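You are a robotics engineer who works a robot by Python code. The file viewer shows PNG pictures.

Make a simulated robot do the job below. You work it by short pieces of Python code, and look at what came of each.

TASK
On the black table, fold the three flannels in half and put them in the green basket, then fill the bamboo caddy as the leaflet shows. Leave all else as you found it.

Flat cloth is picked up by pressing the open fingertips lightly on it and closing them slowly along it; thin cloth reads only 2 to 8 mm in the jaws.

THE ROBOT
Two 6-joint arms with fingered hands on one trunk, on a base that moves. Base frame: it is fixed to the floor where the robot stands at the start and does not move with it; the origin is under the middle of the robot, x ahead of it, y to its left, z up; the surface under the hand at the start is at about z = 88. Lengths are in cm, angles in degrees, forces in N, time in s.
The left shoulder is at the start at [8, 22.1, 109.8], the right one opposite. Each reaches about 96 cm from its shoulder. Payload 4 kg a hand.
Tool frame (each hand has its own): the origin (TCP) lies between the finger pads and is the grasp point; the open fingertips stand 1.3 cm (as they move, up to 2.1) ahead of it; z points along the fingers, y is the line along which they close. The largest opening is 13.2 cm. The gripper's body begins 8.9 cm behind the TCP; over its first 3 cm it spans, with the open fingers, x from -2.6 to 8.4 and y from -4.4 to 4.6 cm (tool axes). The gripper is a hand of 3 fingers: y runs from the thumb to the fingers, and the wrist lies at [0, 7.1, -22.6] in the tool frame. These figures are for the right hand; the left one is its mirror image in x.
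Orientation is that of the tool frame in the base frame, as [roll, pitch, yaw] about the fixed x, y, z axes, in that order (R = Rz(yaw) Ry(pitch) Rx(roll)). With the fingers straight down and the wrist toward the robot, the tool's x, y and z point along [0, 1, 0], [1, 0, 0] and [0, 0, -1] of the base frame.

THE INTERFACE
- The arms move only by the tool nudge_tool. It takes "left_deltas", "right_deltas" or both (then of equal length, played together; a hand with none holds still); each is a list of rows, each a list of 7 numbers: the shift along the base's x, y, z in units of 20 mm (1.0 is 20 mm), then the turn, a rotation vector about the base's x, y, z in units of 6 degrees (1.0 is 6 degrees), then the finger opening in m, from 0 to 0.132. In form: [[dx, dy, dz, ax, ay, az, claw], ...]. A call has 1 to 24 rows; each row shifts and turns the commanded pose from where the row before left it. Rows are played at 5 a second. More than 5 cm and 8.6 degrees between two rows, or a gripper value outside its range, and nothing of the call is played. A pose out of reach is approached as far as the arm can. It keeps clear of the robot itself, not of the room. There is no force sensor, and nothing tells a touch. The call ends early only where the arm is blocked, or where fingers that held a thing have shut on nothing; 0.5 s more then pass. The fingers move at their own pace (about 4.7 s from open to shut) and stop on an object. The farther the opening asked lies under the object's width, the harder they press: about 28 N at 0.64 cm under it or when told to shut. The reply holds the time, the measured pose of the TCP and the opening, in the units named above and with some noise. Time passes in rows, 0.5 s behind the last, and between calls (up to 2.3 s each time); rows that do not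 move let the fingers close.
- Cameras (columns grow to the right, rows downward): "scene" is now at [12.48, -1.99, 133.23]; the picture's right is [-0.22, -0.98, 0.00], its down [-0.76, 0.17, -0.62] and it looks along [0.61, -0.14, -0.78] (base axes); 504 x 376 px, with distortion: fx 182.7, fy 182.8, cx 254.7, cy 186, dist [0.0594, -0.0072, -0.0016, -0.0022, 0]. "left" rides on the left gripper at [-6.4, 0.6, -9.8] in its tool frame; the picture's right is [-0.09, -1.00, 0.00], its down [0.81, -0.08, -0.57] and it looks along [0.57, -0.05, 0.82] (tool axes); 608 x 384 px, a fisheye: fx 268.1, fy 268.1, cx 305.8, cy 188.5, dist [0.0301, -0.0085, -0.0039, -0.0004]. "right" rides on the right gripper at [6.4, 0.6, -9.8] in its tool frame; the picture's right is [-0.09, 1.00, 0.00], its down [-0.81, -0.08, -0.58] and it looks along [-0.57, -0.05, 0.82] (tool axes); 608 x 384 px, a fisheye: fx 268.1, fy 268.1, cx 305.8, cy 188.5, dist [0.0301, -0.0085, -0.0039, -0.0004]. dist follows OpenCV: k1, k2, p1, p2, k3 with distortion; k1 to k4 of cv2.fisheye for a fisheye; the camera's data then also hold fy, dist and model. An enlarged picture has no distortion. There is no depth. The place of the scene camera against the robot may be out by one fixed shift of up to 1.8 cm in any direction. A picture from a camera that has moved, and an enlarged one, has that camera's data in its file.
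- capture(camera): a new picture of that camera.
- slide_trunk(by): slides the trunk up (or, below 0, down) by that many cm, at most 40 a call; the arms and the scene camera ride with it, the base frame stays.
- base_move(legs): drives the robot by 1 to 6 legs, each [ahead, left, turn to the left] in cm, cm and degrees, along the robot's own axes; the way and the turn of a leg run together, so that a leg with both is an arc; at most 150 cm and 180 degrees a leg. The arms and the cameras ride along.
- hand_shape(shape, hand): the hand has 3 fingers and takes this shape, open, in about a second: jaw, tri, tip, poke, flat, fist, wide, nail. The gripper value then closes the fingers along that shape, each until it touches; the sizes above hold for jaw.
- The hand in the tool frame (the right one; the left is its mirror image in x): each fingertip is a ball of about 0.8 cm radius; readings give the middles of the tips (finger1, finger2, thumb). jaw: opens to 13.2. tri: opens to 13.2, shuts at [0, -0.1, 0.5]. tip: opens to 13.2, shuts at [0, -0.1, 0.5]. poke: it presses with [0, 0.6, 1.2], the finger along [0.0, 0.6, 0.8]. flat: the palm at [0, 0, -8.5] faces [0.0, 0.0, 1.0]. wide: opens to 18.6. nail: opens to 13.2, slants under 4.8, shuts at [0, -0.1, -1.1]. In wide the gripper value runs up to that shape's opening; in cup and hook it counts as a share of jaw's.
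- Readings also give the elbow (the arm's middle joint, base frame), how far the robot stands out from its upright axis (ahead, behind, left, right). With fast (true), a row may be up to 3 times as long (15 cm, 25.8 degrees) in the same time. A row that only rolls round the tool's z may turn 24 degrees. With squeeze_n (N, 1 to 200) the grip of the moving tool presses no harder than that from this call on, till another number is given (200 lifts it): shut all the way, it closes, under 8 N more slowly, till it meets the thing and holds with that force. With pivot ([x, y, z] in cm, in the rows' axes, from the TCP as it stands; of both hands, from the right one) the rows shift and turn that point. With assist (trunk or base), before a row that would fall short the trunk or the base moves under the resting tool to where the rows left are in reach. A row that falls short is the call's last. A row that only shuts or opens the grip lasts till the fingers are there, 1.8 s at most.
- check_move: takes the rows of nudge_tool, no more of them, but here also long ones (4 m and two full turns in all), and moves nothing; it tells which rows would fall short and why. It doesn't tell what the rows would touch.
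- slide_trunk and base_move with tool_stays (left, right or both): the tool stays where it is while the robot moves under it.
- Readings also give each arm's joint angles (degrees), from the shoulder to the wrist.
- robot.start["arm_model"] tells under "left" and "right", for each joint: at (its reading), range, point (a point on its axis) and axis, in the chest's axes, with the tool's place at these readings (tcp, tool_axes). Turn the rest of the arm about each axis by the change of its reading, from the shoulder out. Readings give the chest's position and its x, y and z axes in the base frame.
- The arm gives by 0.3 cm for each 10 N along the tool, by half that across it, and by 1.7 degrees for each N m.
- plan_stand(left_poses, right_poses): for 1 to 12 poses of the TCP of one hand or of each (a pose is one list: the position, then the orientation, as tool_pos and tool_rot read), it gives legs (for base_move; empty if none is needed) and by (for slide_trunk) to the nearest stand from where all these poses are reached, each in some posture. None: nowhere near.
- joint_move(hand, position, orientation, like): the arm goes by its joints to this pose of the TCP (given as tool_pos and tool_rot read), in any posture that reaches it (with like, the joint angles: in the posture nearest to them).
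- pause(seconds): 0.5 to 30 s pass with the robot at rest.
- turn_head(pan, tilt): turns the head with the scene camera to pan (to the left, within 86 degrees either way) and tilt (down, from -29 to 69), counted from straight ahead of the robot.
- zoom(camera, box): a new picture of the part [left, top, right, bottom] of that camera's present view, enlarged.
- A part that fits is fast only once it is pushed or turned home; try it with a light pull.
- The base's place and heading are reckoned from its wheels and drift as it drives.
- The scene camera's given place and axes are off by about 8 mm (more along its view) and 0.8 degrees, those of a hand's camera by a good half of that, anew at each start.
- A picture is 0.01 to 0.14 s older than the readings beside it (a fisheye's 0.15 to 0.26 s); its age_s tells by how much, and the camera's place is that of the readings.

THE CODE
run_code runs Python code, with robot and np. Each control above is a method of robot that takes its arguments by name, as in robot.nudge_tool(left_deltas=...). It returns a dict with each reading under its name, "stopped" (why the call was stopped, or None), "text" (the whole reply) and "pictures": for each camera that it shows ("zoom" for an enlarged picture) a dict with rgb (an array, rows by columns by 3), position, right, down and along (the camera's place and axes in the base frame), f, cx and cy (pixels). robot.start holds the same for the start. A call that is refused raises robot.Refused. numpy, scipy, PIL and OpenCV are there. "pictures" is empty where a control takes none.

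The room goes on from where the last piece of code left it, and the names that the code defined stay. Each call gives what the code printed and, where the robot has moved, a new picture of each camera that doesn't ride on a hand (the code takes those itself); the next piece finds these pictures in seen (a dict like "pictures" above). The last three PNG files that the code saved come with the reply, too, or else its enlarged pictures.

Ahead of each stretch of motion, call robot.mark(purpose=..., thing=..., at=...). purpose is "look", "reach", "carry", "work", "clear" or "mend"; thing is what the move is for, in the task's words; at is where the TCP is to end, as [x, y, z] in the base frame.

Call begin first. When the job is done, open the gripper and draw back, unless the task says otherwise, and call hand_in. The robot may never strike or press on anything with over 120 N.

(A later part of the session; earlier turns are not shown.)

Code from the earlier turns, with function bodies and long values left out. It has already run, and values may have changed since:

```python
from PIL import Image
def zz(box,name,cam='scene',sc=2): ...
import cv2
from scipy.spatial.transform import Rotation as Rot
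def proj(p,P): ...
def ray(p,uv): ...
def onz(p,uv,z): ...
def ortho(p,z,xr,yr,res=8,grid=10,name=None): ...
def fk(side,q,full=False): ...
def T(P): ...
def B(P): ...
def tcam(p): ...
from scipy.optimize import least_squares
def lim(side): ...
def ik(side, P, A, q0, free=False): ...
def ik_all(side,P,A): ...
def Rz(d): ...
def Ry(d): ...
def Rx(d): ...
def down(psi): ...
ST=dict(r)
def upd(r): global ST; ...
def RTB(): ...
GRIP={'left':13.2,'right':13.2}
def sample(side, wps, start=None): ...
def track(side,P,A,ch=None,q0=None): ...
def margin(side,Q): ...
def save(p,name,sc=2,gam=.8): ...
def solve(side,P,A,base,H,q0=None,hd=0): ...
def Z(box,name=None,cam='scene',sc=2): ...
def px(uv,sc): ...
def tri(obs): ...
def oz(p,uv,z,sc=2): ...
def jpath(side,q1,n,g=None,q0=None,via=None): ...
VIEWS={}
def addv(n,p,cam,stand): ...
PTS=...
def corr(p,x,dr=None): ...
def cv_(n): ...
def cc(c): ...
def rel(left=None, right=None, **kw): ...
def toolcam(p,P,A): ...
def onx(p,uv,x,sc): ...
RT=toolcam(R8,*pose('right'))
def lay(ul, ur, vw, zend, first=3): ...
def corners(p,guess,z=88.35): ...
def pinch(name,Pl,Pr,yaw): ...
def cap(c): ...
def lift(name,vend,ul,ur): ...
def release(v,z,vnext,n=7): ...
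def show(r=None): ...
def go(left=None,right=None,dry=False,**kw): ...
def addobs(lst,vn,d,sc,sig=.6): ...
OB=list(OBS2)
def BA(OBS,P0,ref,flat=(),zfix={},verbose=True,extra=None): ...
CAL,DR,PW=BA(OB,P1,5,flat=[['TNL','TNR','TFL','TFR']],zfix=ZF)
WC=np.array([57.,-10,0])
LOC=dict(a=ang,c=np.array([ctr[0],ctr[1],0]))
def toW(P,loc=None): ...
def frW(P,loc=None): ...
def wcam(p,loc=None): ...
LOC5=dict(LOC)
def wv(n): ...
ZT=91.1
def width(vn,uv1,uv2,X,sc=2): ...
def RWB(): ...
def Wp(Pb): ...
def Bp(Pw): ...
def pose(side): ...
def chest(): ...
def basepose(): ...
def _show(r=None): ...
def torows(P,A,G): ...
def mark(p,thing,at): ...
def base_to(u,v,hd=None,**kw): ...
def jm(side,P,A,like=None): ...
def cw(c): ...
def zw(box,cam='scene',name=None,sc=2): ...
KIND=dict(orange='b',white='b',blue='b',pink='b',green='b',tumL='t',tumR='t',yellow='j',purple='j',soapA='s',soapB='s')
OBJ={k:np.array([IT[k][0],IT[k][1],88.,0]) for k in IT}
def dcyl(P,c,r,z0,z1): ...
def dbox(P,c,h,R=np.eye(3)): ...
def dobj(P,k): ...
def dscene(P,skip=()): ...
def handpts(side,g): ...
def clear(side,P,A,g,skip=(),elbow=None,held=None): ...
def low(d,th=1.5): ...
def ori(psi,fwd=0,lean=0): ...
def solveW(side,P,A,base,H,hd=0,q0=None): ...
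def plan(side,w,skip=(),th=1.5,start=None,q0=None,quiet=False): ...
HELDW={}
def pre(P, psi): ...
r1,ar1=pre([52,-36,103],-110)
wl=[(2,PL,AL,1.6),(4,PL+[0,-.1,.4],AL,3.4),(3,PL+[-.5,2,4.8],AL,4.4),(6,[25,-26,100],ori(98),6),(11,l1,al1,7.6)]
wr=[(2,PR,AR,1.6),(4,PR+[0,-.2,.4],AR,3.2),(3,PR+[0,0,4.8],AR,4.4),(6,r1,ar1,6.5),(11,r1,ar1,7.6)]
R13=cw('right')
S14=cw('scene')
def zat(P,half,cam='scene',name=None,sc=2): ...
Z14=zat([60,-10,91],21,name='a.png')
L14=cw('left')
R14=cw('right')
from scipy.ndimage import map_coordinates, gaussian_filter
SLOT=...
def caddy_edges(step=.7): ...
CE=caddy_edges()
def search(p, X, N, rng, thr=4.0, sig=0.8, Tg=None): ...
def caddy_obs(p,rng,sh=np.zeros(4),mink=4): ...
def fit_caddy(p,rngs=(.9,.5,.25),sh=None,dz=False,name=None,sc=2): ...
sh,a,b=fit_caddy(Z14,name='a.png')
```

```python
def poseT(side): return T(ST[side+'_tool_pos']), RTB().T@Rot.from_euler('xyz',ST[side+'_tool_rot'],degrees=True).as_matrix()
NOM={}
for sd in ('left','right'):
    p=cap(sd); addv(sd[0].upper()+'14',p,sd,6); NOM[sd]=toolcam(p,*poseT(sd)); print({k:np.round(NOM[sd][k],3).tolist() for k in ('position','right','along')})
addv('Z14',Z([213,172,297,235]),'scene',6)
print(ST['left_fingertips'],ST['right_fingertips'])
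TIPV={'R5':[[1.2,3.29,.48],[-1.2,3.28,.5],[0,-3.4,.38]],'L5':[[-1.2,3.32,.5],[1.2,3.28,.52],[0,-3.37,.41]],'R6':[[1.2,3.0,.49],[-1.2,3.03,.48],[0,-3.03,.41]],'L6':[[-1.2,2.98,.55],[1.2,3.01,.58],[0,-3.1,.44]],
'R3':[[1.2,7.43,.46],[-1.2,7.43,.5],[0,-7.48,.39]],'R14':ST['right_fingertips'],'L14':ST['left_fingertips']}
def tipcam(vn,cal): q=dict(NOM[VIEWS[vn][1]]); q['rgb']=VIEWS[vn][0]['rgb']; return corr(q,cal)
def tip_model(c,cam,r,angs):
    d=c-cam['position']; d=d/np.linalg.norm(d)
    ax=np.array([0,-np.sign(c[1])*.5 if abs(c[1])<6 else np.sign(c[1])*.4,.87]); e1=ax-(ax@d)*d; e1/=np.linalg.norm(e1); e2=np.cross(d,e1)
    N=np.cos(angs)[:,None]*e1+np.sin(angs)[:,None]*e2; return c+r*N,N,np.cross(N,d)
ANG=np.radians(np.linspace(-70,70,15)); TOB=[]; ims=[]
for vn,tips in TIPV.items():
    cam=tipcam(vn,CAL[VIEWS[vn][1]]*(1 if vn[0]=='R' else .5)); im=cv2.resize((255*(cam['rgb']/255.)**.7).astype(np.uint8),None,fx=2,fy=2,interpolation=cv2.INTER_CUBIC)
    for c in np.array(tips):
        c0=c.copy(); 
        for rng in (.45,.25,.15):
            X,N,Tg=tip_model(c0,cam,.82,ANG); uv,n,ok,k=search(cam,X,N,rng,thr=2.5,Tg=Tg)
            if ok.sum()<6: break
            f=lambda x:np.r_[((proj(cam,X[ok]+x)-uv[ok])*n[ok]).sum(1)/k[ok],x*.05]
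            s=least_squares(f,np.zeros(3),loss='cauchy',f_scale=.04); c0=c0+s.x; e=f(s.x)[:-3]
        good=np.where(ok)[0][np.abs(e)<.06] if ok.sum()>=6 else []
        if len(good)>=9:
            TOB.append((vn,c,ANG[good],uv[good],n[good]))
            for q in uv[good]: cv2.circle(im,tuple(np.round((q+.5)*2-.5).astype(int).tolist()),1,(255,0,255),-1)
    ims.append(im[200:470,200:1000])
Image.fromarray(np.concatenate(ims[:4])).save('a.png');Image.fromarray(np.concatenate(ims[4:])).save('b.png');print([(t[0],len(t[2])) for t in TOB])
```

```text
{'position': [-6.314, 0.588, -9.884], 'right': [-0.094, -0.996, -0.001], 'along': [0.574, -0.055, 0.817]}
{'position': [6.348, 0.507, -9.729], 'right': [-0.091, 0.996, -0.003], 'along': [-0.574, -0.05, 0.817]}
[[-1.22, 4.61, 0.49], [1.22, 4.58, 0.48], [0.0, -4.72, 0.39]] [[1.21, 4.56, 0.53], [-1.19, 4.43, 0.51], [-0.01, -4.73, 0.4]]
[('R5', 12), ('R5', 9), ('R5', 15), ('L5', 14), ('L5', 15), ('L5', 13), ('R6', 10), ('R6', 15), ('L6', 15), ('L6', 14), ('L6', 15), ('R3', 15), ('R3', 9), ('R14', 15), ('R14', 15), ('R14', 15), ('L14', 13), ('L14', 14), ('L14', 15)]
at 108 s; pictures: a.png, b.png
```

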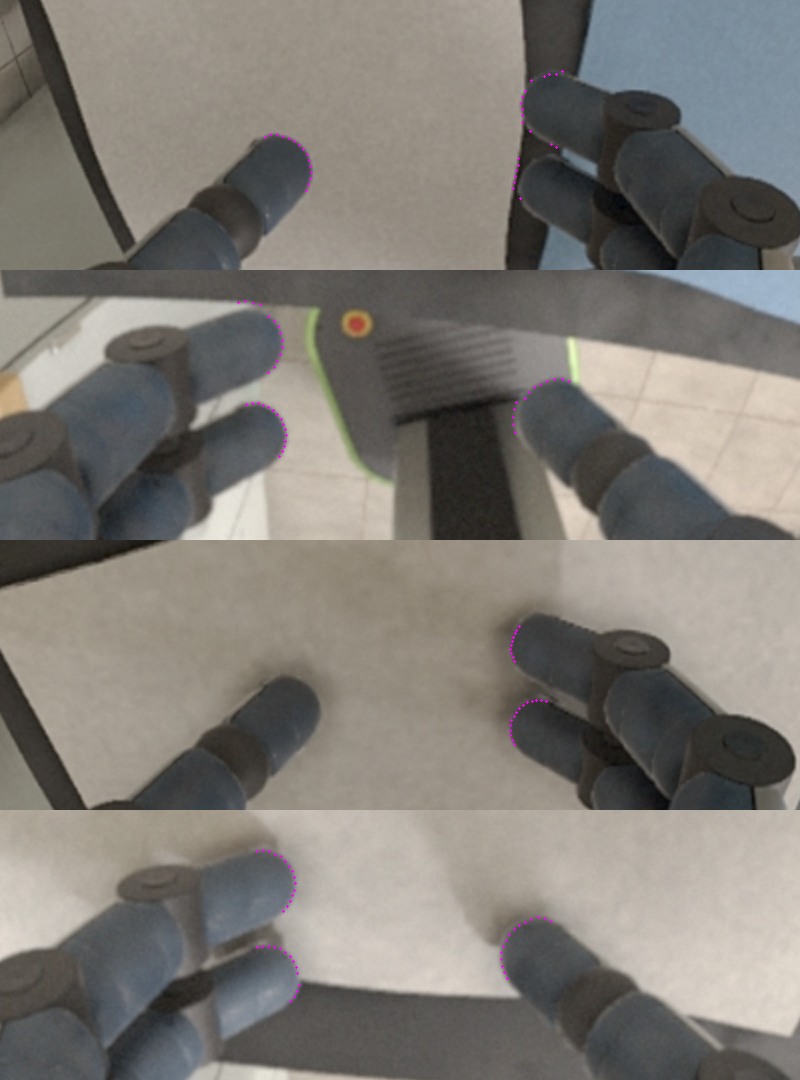

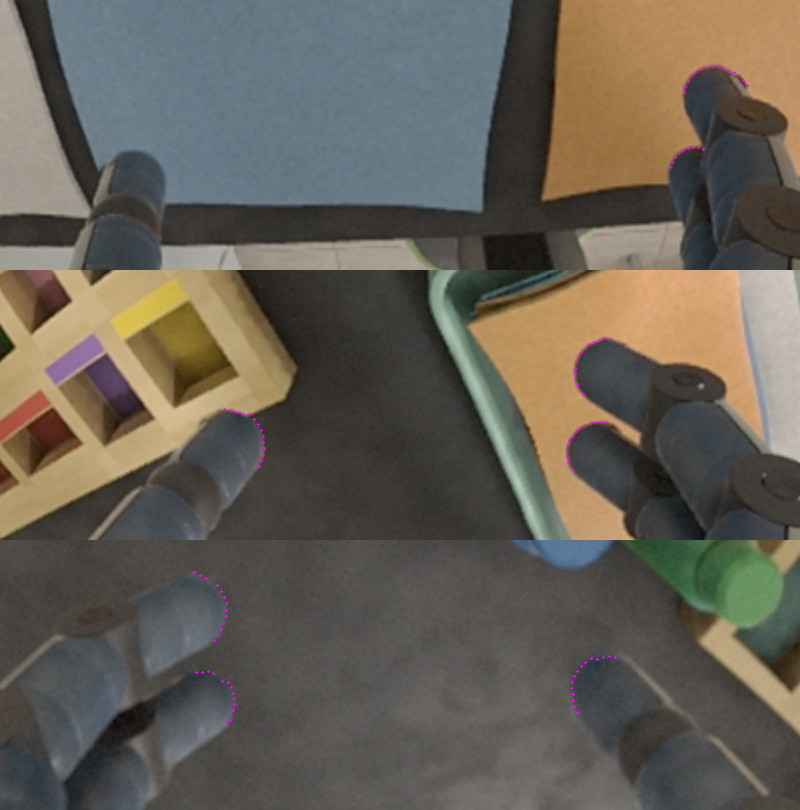

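```python
def nomcam(sd):
    s=1 if sd=='right' else -1
    al=np.array([-.574*s,-.052,.817]); rt=np.array([-.091,.996*s,0.]); al/=np.linalg.norm(al); rt-=(rt@al)*al; rt/=np.linalg.norm(rt)
    q={k:v for k,v in NOM[sd].items() if k not in('rgb','_lab')}; q.update(position=np.array([6.4*s,.6,-9.8]),right=rt,along=al,down=np.cross(al,rt)); return q
NOM={sd:nomcam(sd) for sd in NOM}; print(NOM['right']['down'],NOM['left']['down'])
TOB=[t for t in TOB if not(t[0]=='R5' and t[1][0]!=0)]
LOCS={5:dict(LOC5)}
def compose(loc,sh):  # caddy found at shift sh in the frame of loc
    return dict(a=loc['a']+sh[2],c=loc['c']+Rz(loc['a'])@[sh[0],sh[1],0])
LOCS[6]=compose(LOC5,sh)
for s in (0,1,2):  # from the drifts
    d=DR[s]; o=np.array([-15,0,0.]); LOCS[s]=dict(a=LOC5['a']-d[2],c=Rz(-d[2])@(LOC5['c']-o-[d[0],d[1],0])+o)
PWW={k:toW(PW[k],LOC5) for k in PTS}
POB=[o for o in OB if o[1] in PTS and o[0]!='Z5a']
EOB={}
def grab(vn,rngs=(.9,.5,.25),dz=False):
    p,cam,st=VIEWS[vn]; q=wcam(corr(p,CAL[cam]),LOCS[st]); q.pop('_lab',None)
    s_,a,b=fit_caddy(q,rngs,dz=dz); i,uv,n,k=caddy_obs(q,.25,s_)
    X=(CE[0][i]-WC)@Rz(s_[2]).T+WC+[s_[0],s_[1],s_[3]]; g=np.abs(((proj(q,X)-uv)*n).sum(1)/k)<.2
    EOB[vn]=(i[g],uv[g],n[g],k[g]); return s_,a,b
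for vn in ('Z12a','Z14','R14','L14','Z2b','R11','Z1b'): print(vn,grab(vn))
from scipy.sparse import lil_matrix
def joint(verbose=True):
    global CAL,LOCS,PWW,DZ,RT
    cams=['scene','left','right']; sts=sorted({VIEWS[v][2] for v in list(EOB)+[o[0] for o in POB]}); pn=sorted(PTS); vns=sorted(set(EOB)|{o[0] for o in POB})
    byv={v:[o for o in POB if o[0]==v] for v in vns}
    def un(x):
        k=18; cal={c:x[6*i:6*i+6] for i,c in enumerate(cams)}
        loc={s:dict(a=x[k+3*i+2],c=np.array([x[k+3*i],x[k+3*i+1],0])) for i,s in enumerate(sts)}; k+=3*len(sts)
        dz,zc,rt=x[k:k+3]; k+=3
        P={n:np.array([x[k+2*i],x[k+2*i+1],zc]) for i,n in enumerate(pn)}; k+=2*len(pn)
        return cal,loc,dz,zc,rt,P,{v:x[k+6*i:k+6*i+6] for i,v in enumerate(vns)}
    def f(x,parts=False):
        cal,loc,dz,zc,rt,P,nv=un(x); e=[]; pv={}
        for v in vns:
            p,cam,st=VIEWS[v]; q=wcam(corr(p,cal[cam]+nv[v]),loc[st]); os_=byv[v]
            if os_:
                d=proj(q,[P[o[1]] for o in os_])-np.array([o[2] for o in os_]); e.append((d/np.array([o[3] for o in os_])[:,None]).ravel()); pv[v+'p']=d
            if v in EOB:
                i,uv,n,k=EOB[v]; d=((proj(q,CE[0][i]+[0,0,dz])-uv)*n).sum(1); e.append(d/np.hypot(.5,.06*k)/2); pv[v+'e']=d
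            e.append(nv[v]/[.06,.06,.06,.1,.1,.1])
        for v,c,an,uv,n in TOB:
            q=corr(NOM[VIEWS[v][1]],cal[VIEWS[v][1]]); X,_,_=tip_model(c,q,rt,an); d=((proj(q,X)-uv)*n).sum(1); e.append(d/3.); pv.setdefault(v+'t',[]); pv[v+'t']=np.r_[pv[v+'t'],d]
        if parts: return pv
        e+=[cal['scene']/[.8,.8,1,.6,.6,.6],cal['left']/[.4,.4,.6,.5,.5,.5],cal['right']/[.4,.4,.6,.5,.5,.5],[dz/.5,(zc-88.35)/.15,(rt-.82)/.05]]
        return np.concatenate(e)
    x0=np.r_[np.concatenate([CAL[c] for c in cams]),np.concatenate([[*LOCS[s]['c'][:2],LOCS[s]['a']] for s in sts]),0,88.35,.82,np.concatenate([PWW[n][:2] for n in pn]),np.zeros(6*len(vns))]
    s=least_squares(f,x0,loss='soft_l1',f_scale=1.,max_nfev=25,x_scale='jac'); cal,loc,dz,zc,rt,P,nv=un(s.x)
    sd=np.sqrt(np.diag(np.linalg.inv(s.jac.T@s.jac)))
    for i,c in enumerate(cams): print(c,cal[c],'+-',sd[6*i:6*i+6])
    print('dz',round(dz,2),'cloth',round(zc,2),'rt',round(rt,2),'loc',{k:(v['c'][:2].round(2).tolist(),round(v['a'],2)) for k,v in loc.items()},sd[18+3*len(sts)-3:18+3*len(sts)+2])
    print({v:round(float(np.sqrt((d**2).mean())),2) for v,d in f(s.x,True).items()})
    print({v:nv[v].round(2).tolist() for v in vns if np.abs(nv[v]/[.06,.06,.06,.1,.1,.1]).max()>2})
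    CAL=cal;LOCS.update(loc);PWW=P;DZ=dz
import time; t0=time.time(); joint(); print(time.time()-t0)
```

```text
[-0.81 -0.07 -0.58] [ 0.81 -0.07 -0.58]
Z12a (array([0.05, 0.05, 0.08, 0.  ]), 264, 348)
Z14 (array([-0.01,  0.01, -0.07, -0.  ]), 269, 366)
R14 (array([-0.36,  0.58,  0.19,  0.  ]), 177, 295)
L14 (array([ 0.53, -0.26,  0.11,  0.  ]), 143, 256)
Z2b (array([0.09, 0.05, 0.21, 0.  ]), 269, 360)
R11 (array([-0.07,  0.13,  0.33,  0.  ]), 77, 125)
Z1b (array([0.26, 0.03, 0.23, 0.  ]), 136, 205)
scene [ 0.09 -0.69  0.48  0.05 -0.57  0.09] +- [0.12 0.12 0.09 0.07 0.09 0.09]
left [ 0.38  0.27  0.68  0.06 -0.29 -0.17] +- [0.04 0.06 0.08 0.24 0.13 0.11]
right [-0.04 -0.27 -0.81 -0.29 -0.56 -0.53] +- [0.04 0.04 0.08 0.12 0.1  0.11]
dz 0.23 cloth 88.49 rt 0.8 loc {0: ([56.45, -9.33], np.float64(-0.79)), 1: ([57.41, -9.35], np.float64(-1.01)), 2: ([57.46, -10.4], np.float64(-1.03)), 5: ([57.41, -10.45], np.float64(-2.14)), 6: ([57.05, -10.86], np.float64(-1.93))} [0.08 0.1  0.12 0.08 0.08]
{'L11p': 0.33, 'L14e': 0.56, 'L4p': 0.29, 'L5p': 0.51, 'L6p': 1.4, 'R0p': 0.18, 'R11p': 0.39, 'R11e': 0.52, 'R14e': 0.67, 'R3p': 0.32, 'R4p': 0.46, 'R5p': 0.51, 'R6p': 0.68, 'S0p': 0.15, 'S1p': 0.33, 'SLp': 0.46, 'Z10bp': 0.08, 'Z12ae': 0.67, 'Z14e': 0.71, 'Z1ap': 0.39, 'Z1be': 0.55, 'Z2ap': 0.15, 'Z2bp': 0.19, 'Z2be': 0.44, 'Z2cp': 0.21, 'Z3bp': 0.24, 'R5t': 1.28, 'L5t': 0.9, 'R6t': 0.86, 'L6t': 1.65, 'R3t': 0.73, 'R14t': 1.14, 'L14t': 1.28}
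{'L14': [-0.22, -0.0, 0.01, 0.01, -0.03, 0.01], 'S0': [-0.03, 0.06, -0.0, -0.3, -0.08, -0.02], 'SL': [0.1, 0.0, -0.0, -0.02, 0.24, -0.04]}
20.50947642326355
at 108 s; pictures: none, as the robot has not moved
```

```python
HD={0:20.,1:19.8,2:19.7,5:18.6,6:-1.7}
SHIFT=np.zeros(3)
def fixcam(p,cam,st,cal=None,shift=None,nv=0):
    q=corr(p,(CAL if cal is None else cal)[cam]+nv); q.pop('_lab',None)
    if cam=='scene': q['position']=q['position']+Rz(HD[st])@(SHIFT if shift is None else shift)
    return q
def wv(n): p,cam,st=VIEWS[n]; return wcam(fixcam(p,cam,st),LOCS[st])
STAND=6
def cw(c): return wcam(fixcam(cap(c),c,STAND))
def zw(box,cam='scene',name=None,sc=2): return wcam(fixcam(Z(box,name,cam,sc),cam,STAND))
def setZT(z):
    global ZT,CE
    ZT=z; CE=caddy_edges()
setZT(91.1+DZ)
def grab(vn,rngs=(.7,.4,.25),dz=False):
    q=wv(vn); s_,a,b=fit_caddy(q,rngs,dz=dz); i,uv,n,k=caddy_obs(q,.25,s_)
    X=(CE[0][i]-WC)@Rz(s_[2]).T+WC+[s_[0],s_[1],s_[3]]; g=np.abs(((proj(q,X)-uv)*n).sum(1)/k)<.15
    EOB[vn]=(i[g],uv[g],n[g],k[g]); return s_,a,b
def joint():
    global CAL,LOCS,PWW,SHIFT,LOC
    cams=['scene','left','right']; sts=sorted({VIEWS[v][2] for v in list(EOB)+[o[0] for o in POB]}); pn=sorted(PTS); vns=sorted(set(EOB)|{o[0] for o in POB})
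    byv={v:[o for o in POB if o[0]==v] for v in vns}
    def un(x):
        k=21; cal={c:x[6*i:6*i+6] for i,c in enumerate(cams)}
        loc={s:dict(a=x[k+3*i+2],c=np.array([x[k+3*i],x[k+3*i+1],0])) for i,s in enumerate(sts)}; k+=3*len(sts)
        dz,zc,rt=x[k:k+3]; k+=3
        P={n:np.array([x[k+2*i],x[k+2*i+1],zc]) for i,n in enumerate(pn)}; k+=2*len(pn)
        return cal,x[18:21],loc,dz,zc,rt,P,{v:x[k+6*i:k+6*i+6] for i,v in enumerate(vns)}
    SG=np.array([.07,.07,.07,.12,.12,.12])
    def f(x,parts=False):
        cal,shf,loc,dz,zc,rt,P,nv=un(x); e=[]; pv={}
        for v in vns:
            p,cam,st=VIEWS[v]; q=wcam(fixcam(p,cam,st,cal,shf,nv[v]),loc[st]); os_=byv[v]
            if os_:
                d=proj(q,[P[o[1]] for o in os_])-np.array([o[2] for o in os_]); e.append((d/np.array([o[3] for o in os_])[:,None]).ravel()); pv[v+'p']=d
            if v in EOB:
                i,uv,n,k=EOB[v]; d=((proj(q,CE[0][i]+[0,0,dz])-uv)*n).sum(1); e.append(d/np.hypot(.5,.06*k)/2); pv[v+'e']=d
            e.append(nv[v]/SG)
        for v,c,an,uv,n in TOB:
            q=corr(NOM[VIEWS[v][1]],cal[VIEWS[v][1]]); X,_,_=tip_model(c,q,rt,an); d=((proj(q,X)-uv)*n).sum(1); e.append(d/3.); pv.setdefault(v+'t',[]); pv[v+'t']=np.r_[pv[v+'t'],d]
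        if parts: return pv
        e+=[shf/.8,cal['scene']/[.6,.6,1,.6,.6,.6],cal['left']/[.4,.4,.6,.5,.5,.5],cal['right']/[.4,.4,.6,.5,.5,.5],[dz/.5,(zc-88.4)/.15,(rt-.81)/.05]]
        return np.concatenate(e)
    x0=np.r_[np.concatenate([CAL[c] for c in cams]),SHIFT,np.concatenate([[*LOCS[s]['c'][:2],LOCS[s]['a']] for s in sts]),0,88.4,.81,np.concatenate([PWW[n][:2] for n in pn]),np.zeros(6*len(vns))]
    s=least_squares(f,x0,loss='soft_l1',f_scale=1.,max_nfev=12,x_scale='jac'); cal,shf,loc,dz,zc,rt,P,nv=un(s.x)
    sd=np.sqrt(np.diag(np.linalg.inv(s.jac.T@s.jac)))
    for i,c in enumerate(cams): print(c,cal[c],'+-',sd[6*i:6*i+6])
    print('shift',shf,'ZT',round(ZT+dz,2),'cloth',round(zc,2),'rt',round(rt,2),'loc',{k:(v['c'][:2].round(2).tolist(),round(float(v['a']),2)) for k,v in loc.items() if k>=5},'cost',round(s.cost))
    print({v:nv[v].round(2).tolist() for v in vns if np.abs(nv[v]/SG).max()>2})
    CAL=cal;LOCS.update(loc);PWW=P;SHIFT=shf;setZT(ZT+dz);LOC=LOCS[STAND]
for vn in list(EOB): grab(vn)
joint()
for vn in list(EOB): print(vn,fit_caddy(wv(vn),(.5,.25)))
show()
```

```text
scene [ 0.36 -0.39  0.19  0.03 -0.45  0.21] +- [0.16 0.35 0.51 0.08 0.11 0.12]
left [ 0.4   0.28  0.65  0.09 -0.39 -0.11] +- [0.04 0.06 0.08 0.24 0.15 0.13]
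right [-0.03 -0.27 -0.83 -0.32 -0.61 -0.41] +- [0.04 0.04 0.08 0.12 0.11 0.12]
shift [ 0.58  0.3  -0.05] ZT 91.33 cloth 88.53 rt 0.8 loc {5: ([57.46, -10.49], -2.3), 6: ([57.08, -10.95], -2.1)} cost 166
{}
Z12a (array([-0.2 ,  0.01, -0.06, -0.  ]), 262, 348)
Z14 (array([-0.07, -0.12, -0.05, -0.  ]), 274, 366)
R14 (array([-0.07,  0.21,  0.01,  0.  ]), 192, 294)
L14 (array([ 0.05, -0.14,  0.02,  0.  ]), 153, 267)
Z2b (array([-0.05,  0.02, -0.01, -0.  ]), 266, 361)
R11 (array([-0.05,  0.05,  0.09,  0.  ]), 101, 124)
Z1b (array([ 0.08, -0.04, -0.02,  0.  ]), 166, 204)
left [ 45.96  21.17 101.99] psi 115.9 z [-0.01 -0.   -1.  ] open 7.57 q [24, 3, 114, 43, -110, 109]
right [ 51.53 -35.67 103.03] psi -109.6 z [ 0. -0. -1.] open 7.52 q [14, 8, 109, 42, -107, 112]
base [  0.42 -10.49] 0.4 H 149.77 t 108.3
at 108 s; pictures: none, as the robot has not moved
```

```python
Z0=88.2
DIM={'t':dict(rt=2.8,h=8.4,rb=2.78),'b':dict(rt=1.17,h=9.6,rb=1.62),'j':dict(rt=1.95,h=5.5,rb=1.9)}
def round_model(p,kind,base,tilt=(0,0),dim=None,parts='tsb'):
    d=dim or DIM[kind]; R=Rot.from_rotvec([-tilt[1],tilt[0],0],degrees=True).as_matrix() if not isinstance(tilt,np.ndarray) or tilt.shape!=(3,3) else tilt
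    c=R.T@(p['position']-base); az=np.arctan2(c[1],c[0]); rho=np.hypot(c[0],c[1]); X=[];N=[];Tg=[]
    def arc(r,z,angs):
        for a in angs: n=np.array([np.cos(a),np.sin(a),0]); X.append(r*n+[0,0,z]);N.append(n);Tg.append([-n[1],n[0],0])
    def side(r,zs):
        b=np.arccos(min(r/rho,1))
        for a in (az+b,az-b):
            n=np.array([np.cos(a),np.sin(a),0])
            for z in zs: X.append(r*n+[0,0,z]);N.append(n);Tg.append([0,0,1.])
    if 't' in parts: arc(d['rt'],d['h']-.1,az+np.radians(np.linspace(100,260,17)))
    if 's' in parts:
        if kind=='b': side(d['rb'],np.linspace(.6,7,12))
        elif kind=='t': side(d['rb'],np.linspace(.8,7.8,12))
        else: side(d['rb'],np.linspace(.6,3.6,8))
    if 'b' in parts: arc(d['rb'],.3,az+np.radians(np.linspace(-65,65,14)))
    return np.array(X)@R.T+base,np.array(N)@R.T,np.array(Tg,float)@R.T
def draw(p,X,name=None,sc=2,col=(255,0,255),im=None):
    if im is None: im=cv2.resize((255*(p['rgb']/255.)**.75).astype(np.uint8),None,fx=sc,fy=sc,interpolation=cv2.INTER_CUBIC)
    for q in proj(p,X):
        if abs(q[0])<5e3: cv2.circle(im,tuple(np.round((q+.5)*sc-.5).astype(int).tolist()),1,col,-1)
    if name: Image.fromarray(im).save(name)
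    return im
def fit_round(kind,views,base,free='uv',tilt=(0,0),rngs=(.6,.35,.2),parts='tsb',thr=2.5):
    names=['u','v','z','a','b','T','H','B']; d0=DIM[kind]
    x=np.array([*base[:3],*tilt,d0['rt'],d0['h'],d0['rb']],float); fi=[i for i,n in enumerate(names) if n in free]; x00=x.copy()
    mod=lambda p,x:round_model(p,kind,x[:3],tuple(x[3:5]),dict(rt=x[5],h=x[6],rb=x[7]),parts)
    for rng in rngs:
        ob=[]
        for p in views:
            X,N,Tg=mod(p,x); ob.append(search(p,X,N,rng,thr=thr,Tg=Tg))
        def f(y):
            xx=x.copy(); xx[fi]=y
            return np.r_[np.concatenate([(((proj(p,mod(p,xx)[0])-uv)*n).sum(1)/k)[ok] for p,(uv,n,ok,k) in zip(views,ob)]),(y-x00[fi])*np.array([.01,.01,.02,.003,.003,.05,.03,.05])[fi]]
        s=least_squares(f,x[fi],loss='cauchy',f_scale=rng/4); x[fi]=s.x
    e=s.fun[:-len(fi)]
    return x,'%d/%d'%((np.abs(e)<.08).sum(),len(e))
addv('Z14r',Z([290,170,374,233]),'scene',6); addv('Z14l',Z([150,180,234,243]),'scene',6)
use=dict(tumR=['Z3a','Z12c','R14'],tumL=['Z3b','Z1a','Z12b','L14'],orange=['Z3b','Z1a','Z12b'],blue=['Z3b','Z1a','Z12b','Z14l'],green=['Z1a','Z12b','Z14l'],pink=['Z1b','Z2b','Z12a','Z14'],white=['Z1b','Z2b','Z14'],yellow=['Z1b','Z2b','Z12a','Z14'],purple=['Z3a','Z12c'])
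for k,vs in use.items():
    x,q=fit_round(KIND[k],[wv(v) for v in vs],[*OBJ[k][:2],Z0],'uvTHB'); print(k,x,q,OBJ[k][:2])
    OBJ[k][:3]=x[:3]
for k,vs in (('tumR',['R14']),('tumL',['L14']),('blue',['L14']),('green',['L14'])):
    print(k,fit_round(KIND[k],[wv(v) for v in vs],OBJ[k]))
p=wv('R14');draw(p,round_model(p,'t',OBJ['tumR'][:3])[0],'a.png',1.7)
p=wv('L14');draw(p,np.concatenate([round_model(p,KIND[k],OBJ[k][:3])[0] for k in ('tumL','blue','green')]),'b.png',1.7)
p=wv('Z14');draw(p,np.concatenate([round_model(p,KIND[k],OBJ[k][:3])[0] for k in ('yellow','pink','white')]),'c.png',2);
```

```text
tumR [ 59.53 -35.83  88.2    0.     0.     2.82   8.64   2.8 ] 92/128 [ 59.87 -35.86]
tumL [50.77 29.35 88.2   0.    0.    2.44  8.71  2.77] 139/181 [50.77 29.44]
orange [50.59 40.25 88.2   0.    0.    0.92  9.96  1.66] 131/162 [50.64 40.34]
blue [50.01 18.59 88.2   0.    0.    1.03  9.92  1.66] 149/213 [49.92 18.47]
green [51.91 12.44 88.2   0.    0.    1.14  9.83  1.63] 108/165 [51.89 12.49]
pink [69.49 -3.86 88.2   0.    0.    1.12  9.83  1.67] 145/204 [69.43 -3.82]
white [75.01 -0.24 88.2   0.    0.    1.02  9.87  1.66] 105/140 [74.89 -0.17]
yellow [69.17  4.28 88.2   0.    0.    1.85  5.97  1.98] 121/169 [69.37  4.33]
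purple [ 70.2  -44.98  88.2    0.     0.     1.94   5.8    1.95] 80/89 [ 70.91 -45.05]
tumR (array([ 59.65, -35.61,  88.2 ,   0.  ,   0.  ,   2.8 ,   8.4 ,   2.78]), '25/31')
tumL (array([50.99, 29.22, 88.2 ,  0.  ,  0.  ,  2.8 ,  8.4 ,  2.78]), '21/23')
blue (array([50.24, 18.53, 88.2 ,  0.  ,  0.  ,  1.17,  9.6 ,  1.62]), '28/54')
green (array([52.22, 12.37, 88.2 ,  0.  ,  0.  ,  1.17,  9.6 ,  1.62]), '31/54')
at 108 s; pictures: a.png, b.png, c.png
```

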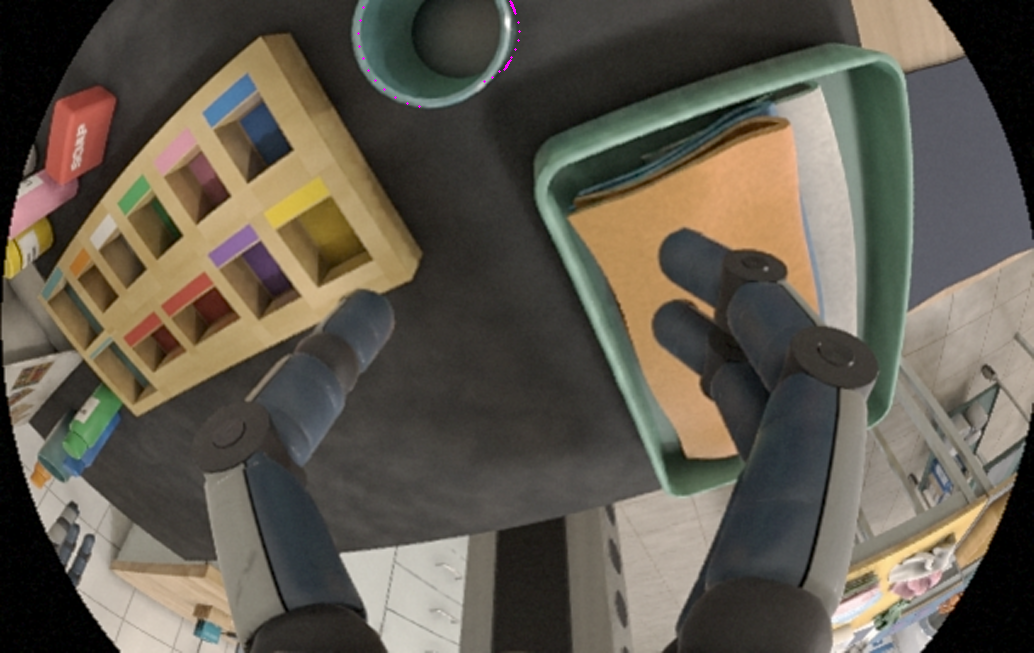

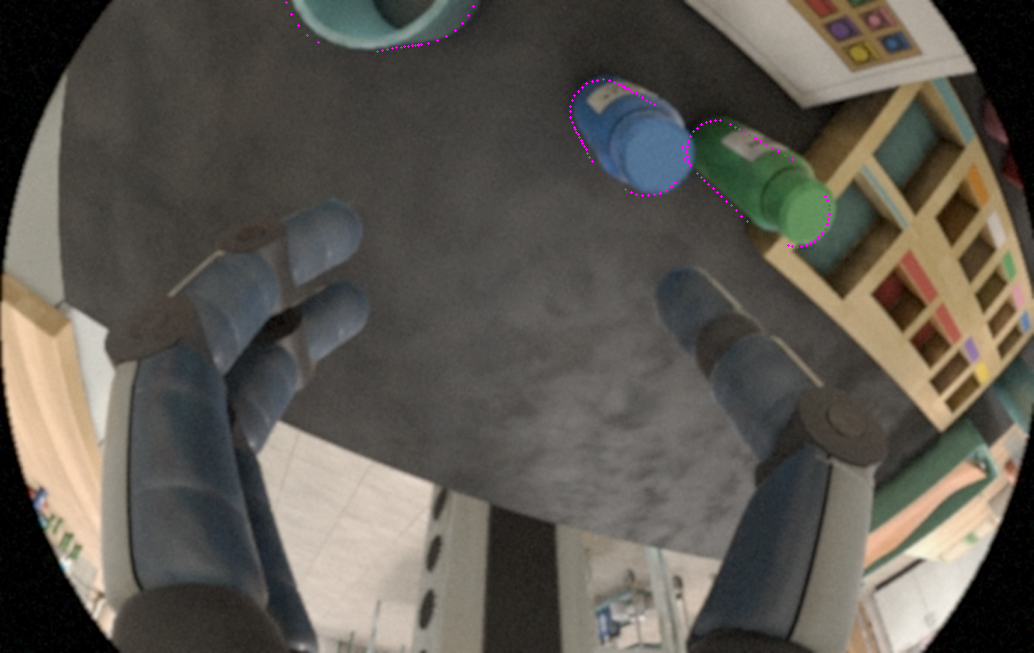

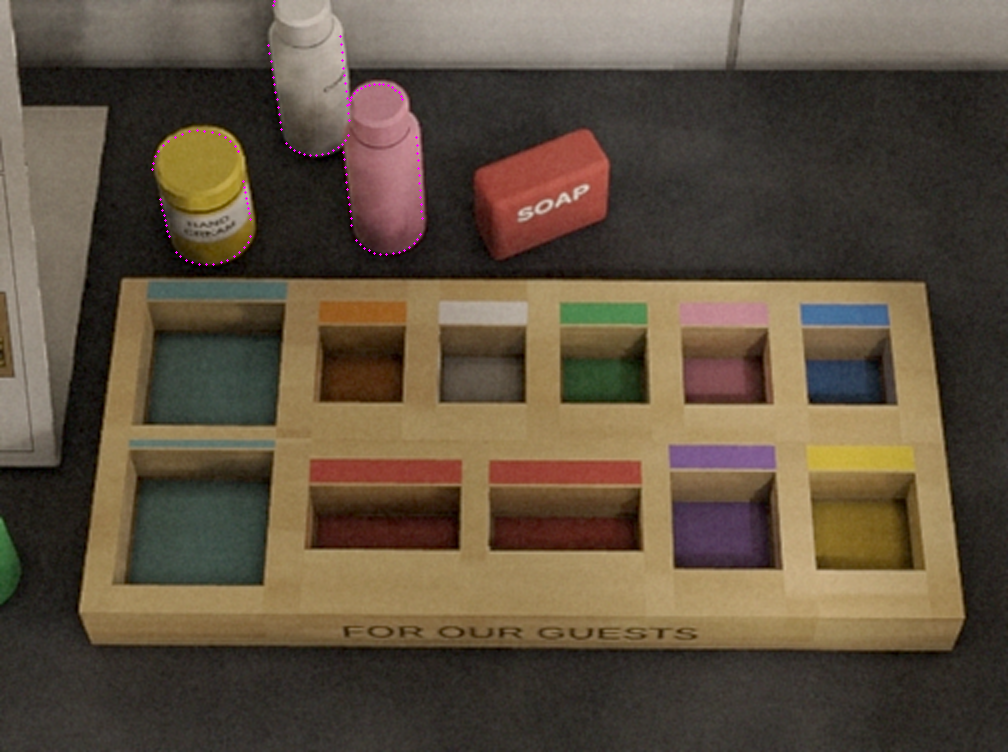

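```python
DIM={'t':dict(rt=2.8,h=8.6,rb=2.8),'b':dict(rt=1.12,h=9.8,rb=1.65),'j':dict(rt=1.92,h=5.8,rb=1.96)}
wl=[(5,[50.9,29.3,99.8],ori(115),7.8)]; wr=[(5,[59.6,-35.7,99.8],ori(-110),7.8)]
plan('left',wl);plan('right',wr)
mark('reach','tumblers',[59.6,-35.7,95.7])
r=go(left=wl,right=wr)
NV=[14]
def look(sd,ks=(),name=None,free='uv',add=True,sc=1.7):
    NV[0]+=1; vn=sd[0].upper()+str(NV[0]); addv(vn,cap(sd),sd,STAND); p=wv(vn); X=[];out={}
    for k in ks:
        x,q=fit_round(KIND[k],[p],OBJ[k],free); print(vn,k,x[:5],q,'was',OBJ[k][:3]); X.append(round_model(p,KIND[k],x[:3],tuple(x[3:5]))[0]); out[k]=x
    im=draw(p,np.concatenate(X) if X else np.zeros((0,3)),None,sc)
    if add:
        s_,a,b=grab(vn); print(vn,'caddy',s_,a,b)
        if a<40 or a<.4*b: EOB.pop(vn)
        im=draw(p,(CE[0]-WC)@Rz(s_[2]).T+WC+[s_[0],s_[1],s_[3]],None,sc,(0,255,255),im)
    if name: Image.fromarray(im).save(name)
    return vn,out
_,ol=look('left',['tumL'],'a.png'); _,orr=look('right',['tumR'],'b.png')
```

```text
left rows 5 step 2.0 turn 0.2 margins [ 76.  69.  33. 121.   5.  63.] dq 4.0 clear {}
right rows 5 step 1.7 turn 0.1 margins [ 93.  75.  39. 122.   8.  60.] dq 4.0 clear {}
left [50.86 29.34 99.79] psi 114.9 z [-0.  0. -1.] open 7.71 q [31, 14, 97, 43, -109, 98]
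right [ 59.53 -35.63  99.76] psi -110.1 z [-0. -0. -1.] open 7.68 q [12, 18, 90, 40, -99, 108]
base [  0.43 -10.48] 0.4 H 149.77 t 110.0
L15 tumL [51.1  29.33 88.2   0.    0.  ] 51/53 was [50.77 29.35 88.2 ]
L15 caddy [ 0.13 -0.06 -0.13  0.  ] 119 196
R16 tumR [ 59.66 -35.71  88.2    0.     0.  ] 52/53 was [ 59.53 -35.83  88.2 ]
R16 caddy [-0.13  0.21  0.07 -0.  ] 95 161
at 110 s; pictures: scene, a.png, b.png
```

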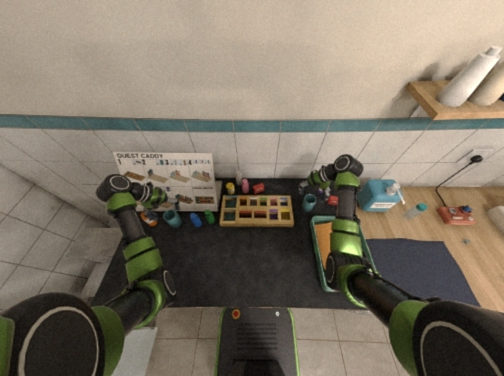

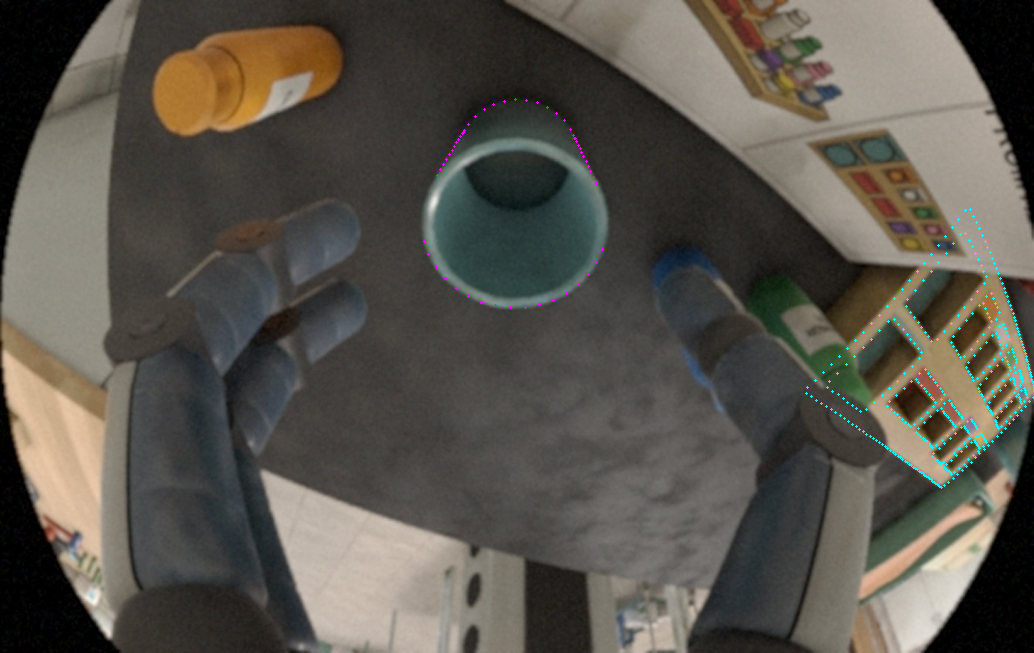

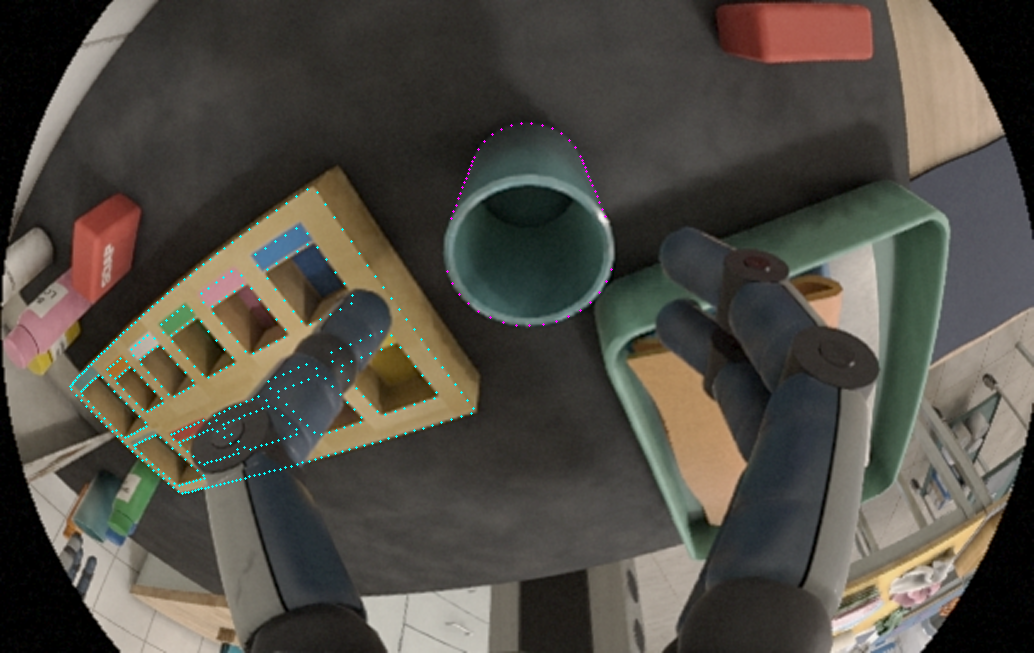

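```python
OBJ['tumL'][:2]=[51.05,29.33]; OBJ['tumR'][:2]=[59.66,-35.71]
wl=[(5,[51.05,29.33,95.6],None,7.0)]; wr=[(5,[59.66,-35.71,95.6],None,7.0)]
r=go(left=wl,right=wr)
def grip(g,sides,n=1,**kw):
    r=upd(robot.nudge_tool(**{sd+'_deltas':[[0,0,0,0,0,0,g/100]]*n for sd in sides},**kw))
    for sd in sides: GRIP[sd]=g
    show(r); print([ST[sd+'_fingertips'] for sd in sides]); return r
r=grip(0,['left','right'],squeeze_n=10)
_,ol=look('left',['tumL'],'a.png',add=False); _,orr=look('right',['tumR'],'b.png',add=False)
```

```text
left [51.05 29.31 95.6 ] psi 114.9 z [-0.  0. -1.] open 6.95 q [31, 13, 91, 41, -104, 94]
right [ 59.67 -35.75  95.64] psi -110.1 z [-0. -0. -1.] open 6.95 q [12, 18, 84, 40, -94, 104]
base [  0.43 -10.48] 0.4 H 149.77 t 111.5
left [51.08 29.3  95.55] psi 114.9 z [ 0.  0. -1.] open 4.88 q [31, 13, 91, 41, -104, 94]
right [ 59.69 -35.73  95.62] psi -110.1 z [-0. -0. -1.] open 4.88 q [12, 18, 84, 40, -94, 104]
base [  0.43 -10.48] 0.4 H 149.77 t 113.3
[[[-1.26, 3.18, 0.47], [1.16, 3.21, 0.51], [0.08, -3.45, 0.4]], [[1.18, 3.2, 0.54], [-1.15, 3.28, 0.51], [0.01, -3.2, 0.5]]]
L17 tumL [51.09 29.26 88.2   0.    0.  ] 52/55 was [51.05 29.33 88.2 ]
R18 tumR [ 59.66 -35.66  88.2    0.     0.  ] 50/53 was [ 59.66 -35.71  88.2 ]
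at 113 s; pictures: scene, a.png, b.png
```

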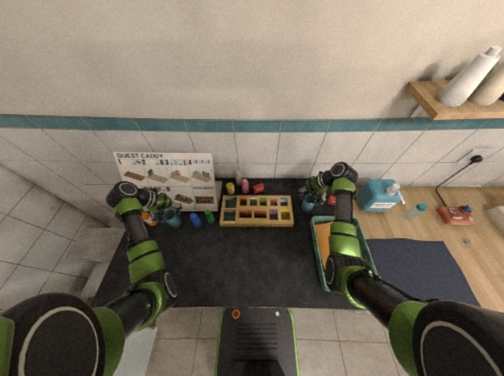

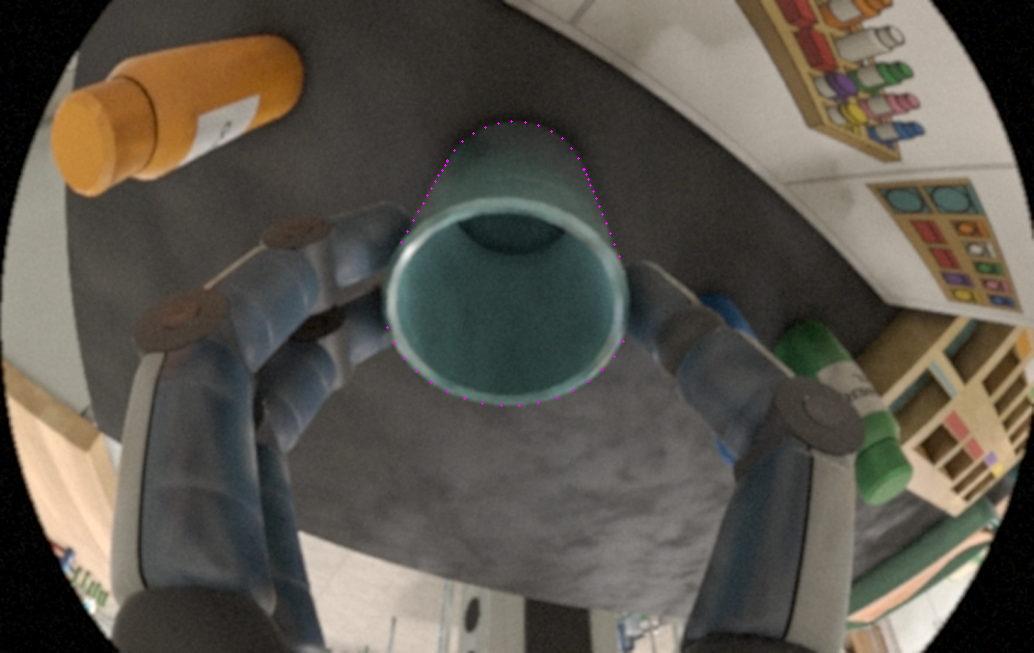

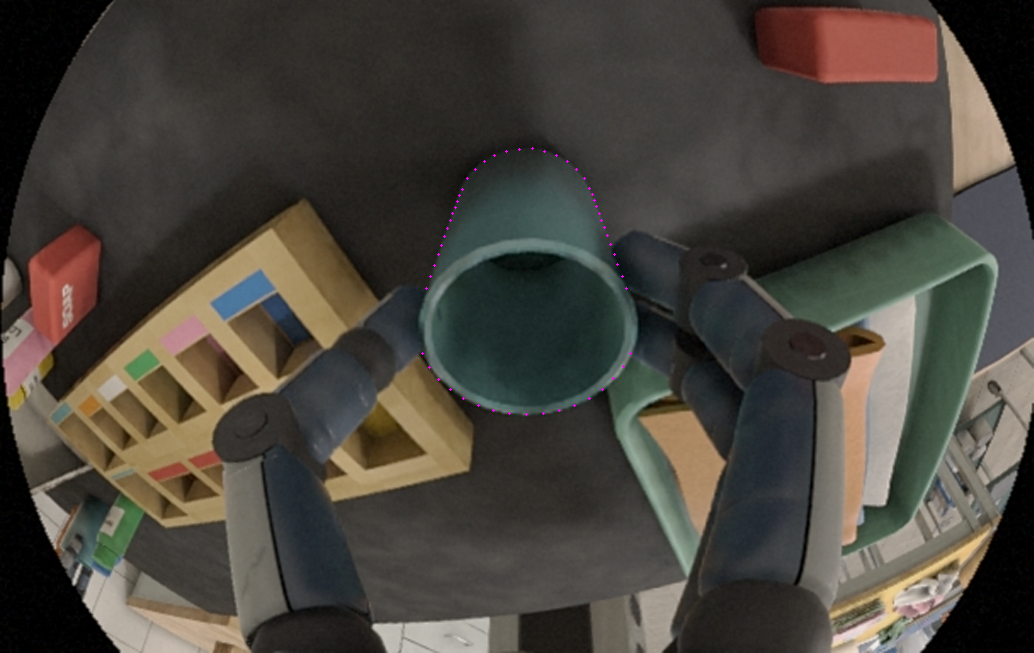

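```python
def dobj(P,k):
    o=OBJ[k]; t=KIND[k]
    if t=='b': return np.minimum(dcyl(P,o,1.65,o[2],o[2]+8.0),dcyl(P,o,1.17,o[2],o[2]+9.8))
    if t=='t': return dcyl(P,o,2.8,o[2],o[2]+8.6)
    if t=='j': return dcyl(P,o,1.96,o[2],o[2]+5.8)
    return dbox(P,o[:3]+[0,0,2.3],np.array([1.18,2.88,2.3]),Rz(o[3]))
for k in ('soapA','soapB'): OBJ[k][2]=Z0
def dscene(P,skip=()):
    D={k:dobj(P,k) for k in OBJ if k not in skip}
    D['wall']=78.9-P[:,0]; D['table']=dbox(P,np.array([48.5,-2.5,86.7]),np.array([30.5,55.5,1.5]))
    D['caddy']=dbox(P,np.array([57,-10,ZT-1.55]),np.array([7.85,17.6,1.55]))
    D['basket']=dbox(P,np.array([37.7,-46.5,90.6]),np.array([15,10.5,2.7]))
    D['leaflet']=dbox(P,np.array([64.7,31.3,101.4]),np.array([.3,21.5,15.4]),Ry(29.7))
    D['refill']=dbox(P,np.array([66,-71,95]),np.array([7,9,15]))
    return {k:v for k,v in D.items() if k not in skip}
HELD={}
def hold(side,k,base=None,R=None):
    P,A=pose(side); base=OBJ[k][:3] if base is None else base; R=Rz(OBJ[k][3]) if R is None else R
    HELD[side]=dict(k=k,b=A.T@(base-P),R=A.T@R); HELDW[side]=ST[side+'_opening']
def heldpts(h):
    t=KIND[h['k']]; a=np.radians(np.arange(0,360,30))
    if t=='s': X=np.array([[x,y,z] for x in(-1.18,1.18) for y in(-2.88,0,2.88) for z in(0,2.3,4.6)])
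    else: X=np.array([[DIM[t]['rb']*np.cos(b),DIM[t]['rb']*np.sin(b),z] for b in a for z in np.linspace(0,DIM[t]['h']*.85,4)])
    return X@h['R'].T+h['b']
def plan(side,w,skip=(),th=1.5,start=None,q0=None,hs=1):
    P,A,G=sample(side,w,start) if isinstance(w,list) else w
    c,C=chest(); Q=track(side,P,A,q0=q0); worst={}; hw={}; h=HELD.get(side); sk=tuple(skip)+((h['k'],) if h else ())
    for i,(p,a,g,q) in enumerate(zip(P,A,G,Q)):
        el=C@fk(side,q,True)[2][3]+c
        for k,v in clear(side,p,a,max(g,HELDW.get(side,0)),sk,el).items(): worst[k]=min(worst.get(k,99),v)
        if h and i>=hs:
            for k,v in dscene(heldpts(h)@a.T+p,sk).items(): hw[k]=min(hw.get(k,99),float(v.min()))
    d=np.linalg.norm(np.diff(P,axis=0),axis=1).max(); t=max(Rot.from_matrix(A[i+1]@A[i].T).magnitude() for i in range(len(A)-1))
    print(side,'rows',len(P)-1,'step %.1f turn %.1f'%(d,np.degrees(t)),'margins',margin(side,Q).round(0),'dq',np.abs(np.diff(Q,axis=0)).max().round(0),'clear',low(worst,th),'held',low(hw,th))
    return Q
def tcp_for(side,base,yaw):
    # TCP pose that puts the held thing upright at base with this yaw of its own
    h=HELD[side]; A=Rz(yaw)@h['R'].T; return np.array(base,float)-A@h['b'],A
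def slotP(s,z): return np.array([SLOT[s][0],SLOT[s][1],z])
OBJ['tumL'][:3]=ol['tumL'][:3];OBJ['tumR'][:3]=orr['tumR'][:3]
hold('left','tumL');hold('right','tumR')
Ph,Ah=tcp_for('right',slotP('T1',ZT+.7),20); P0,A0=pose('right')
wr=[(4,P0+[-.2,.5,4.6],A0,0),(7,[59.5,-14,101],ori(-100),0),(6,Ph+[0,-.7,.6],Ah,0),(2,Ph,Ah,0)]
plan('right',wr)
mark('carry','tumbler',Ph-[0,0,3.3])
if go(right=wr,dry=True): r=go(right=wr)
def inhand(side,name=None,free='uvab',zname=None,half=7,add=True):
    h=HELD[side]; k=h['k']; P,A=pose(side); b=A@h['b']+P; R=A@h['R']; OBJ[k][:3]=b
    NV[0]+=1; vn=side[0].upper()+str(NV[0]); addv(vn,cap(side),side,STAND); p=wv(vn)
    tl=(np.degrees(R[0,2]),np.degrees(R[1,2])); x,q=fit_round(KIND[k],[p],b,free,tl,rngs=(.5,.3,.2))
    s_,a,n=grab(vn)
    if not add or a<40 or a<.35*n: EOB.pop(vn)
    print(vn,k,'expected',b,'seen',x[:5],q,'| caddy',s_,a,n)
    im=draw(p,round_model(p,KIND[k],x[:3],tuple(x[3:5]))[0],None,1.7); im=draw(p,(CE[0]-WC)@Rz(s_[2]).T+WC+[s_[0],s_[1],s_[3]],None,1.7,(0,255,255),im)
    if name: Image.fromarray(im).save(name)
    return x,s_
x,s_=inhand('right','a.png'); Zc=zat([60,0,93],12,name='b.png')
```

```text
right rows 19 step 4.0 turn 1.7 margins [ 79.  84.  56. 124.  16.  51.] dq 5.0 clear {} held {'caddy': 0.7}
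right margins [ 79.  84.  56. 124.  16.  51.] end [-28.  36.   0.  61.  35. -78. 117.] maxstep 5.0
every row is in reach
left [51.09 29.36 95.54] psi 114.9 z [-0.  0. -1.] open 4.9 q [31, 13, 91, 41, -104, 94]
right [60.67  3.32 99.4 ] psi -90.0 z [-0.  0. -1.] open 4.88 q [-28, 35, 63, 35, -78, 118]
base [  0.43 -10.48] 0.4 H 149.77 t 118.2
R19 tumR expected [60.63  3.4  91.98] seen [60.86  3.46 91.98 -1.53 -0.7 ] 49/55 | caddy [-0.07  0.04  0.1  -0.  ] 117 206
at 118 s; pictures: scene, a.png, b.png
```

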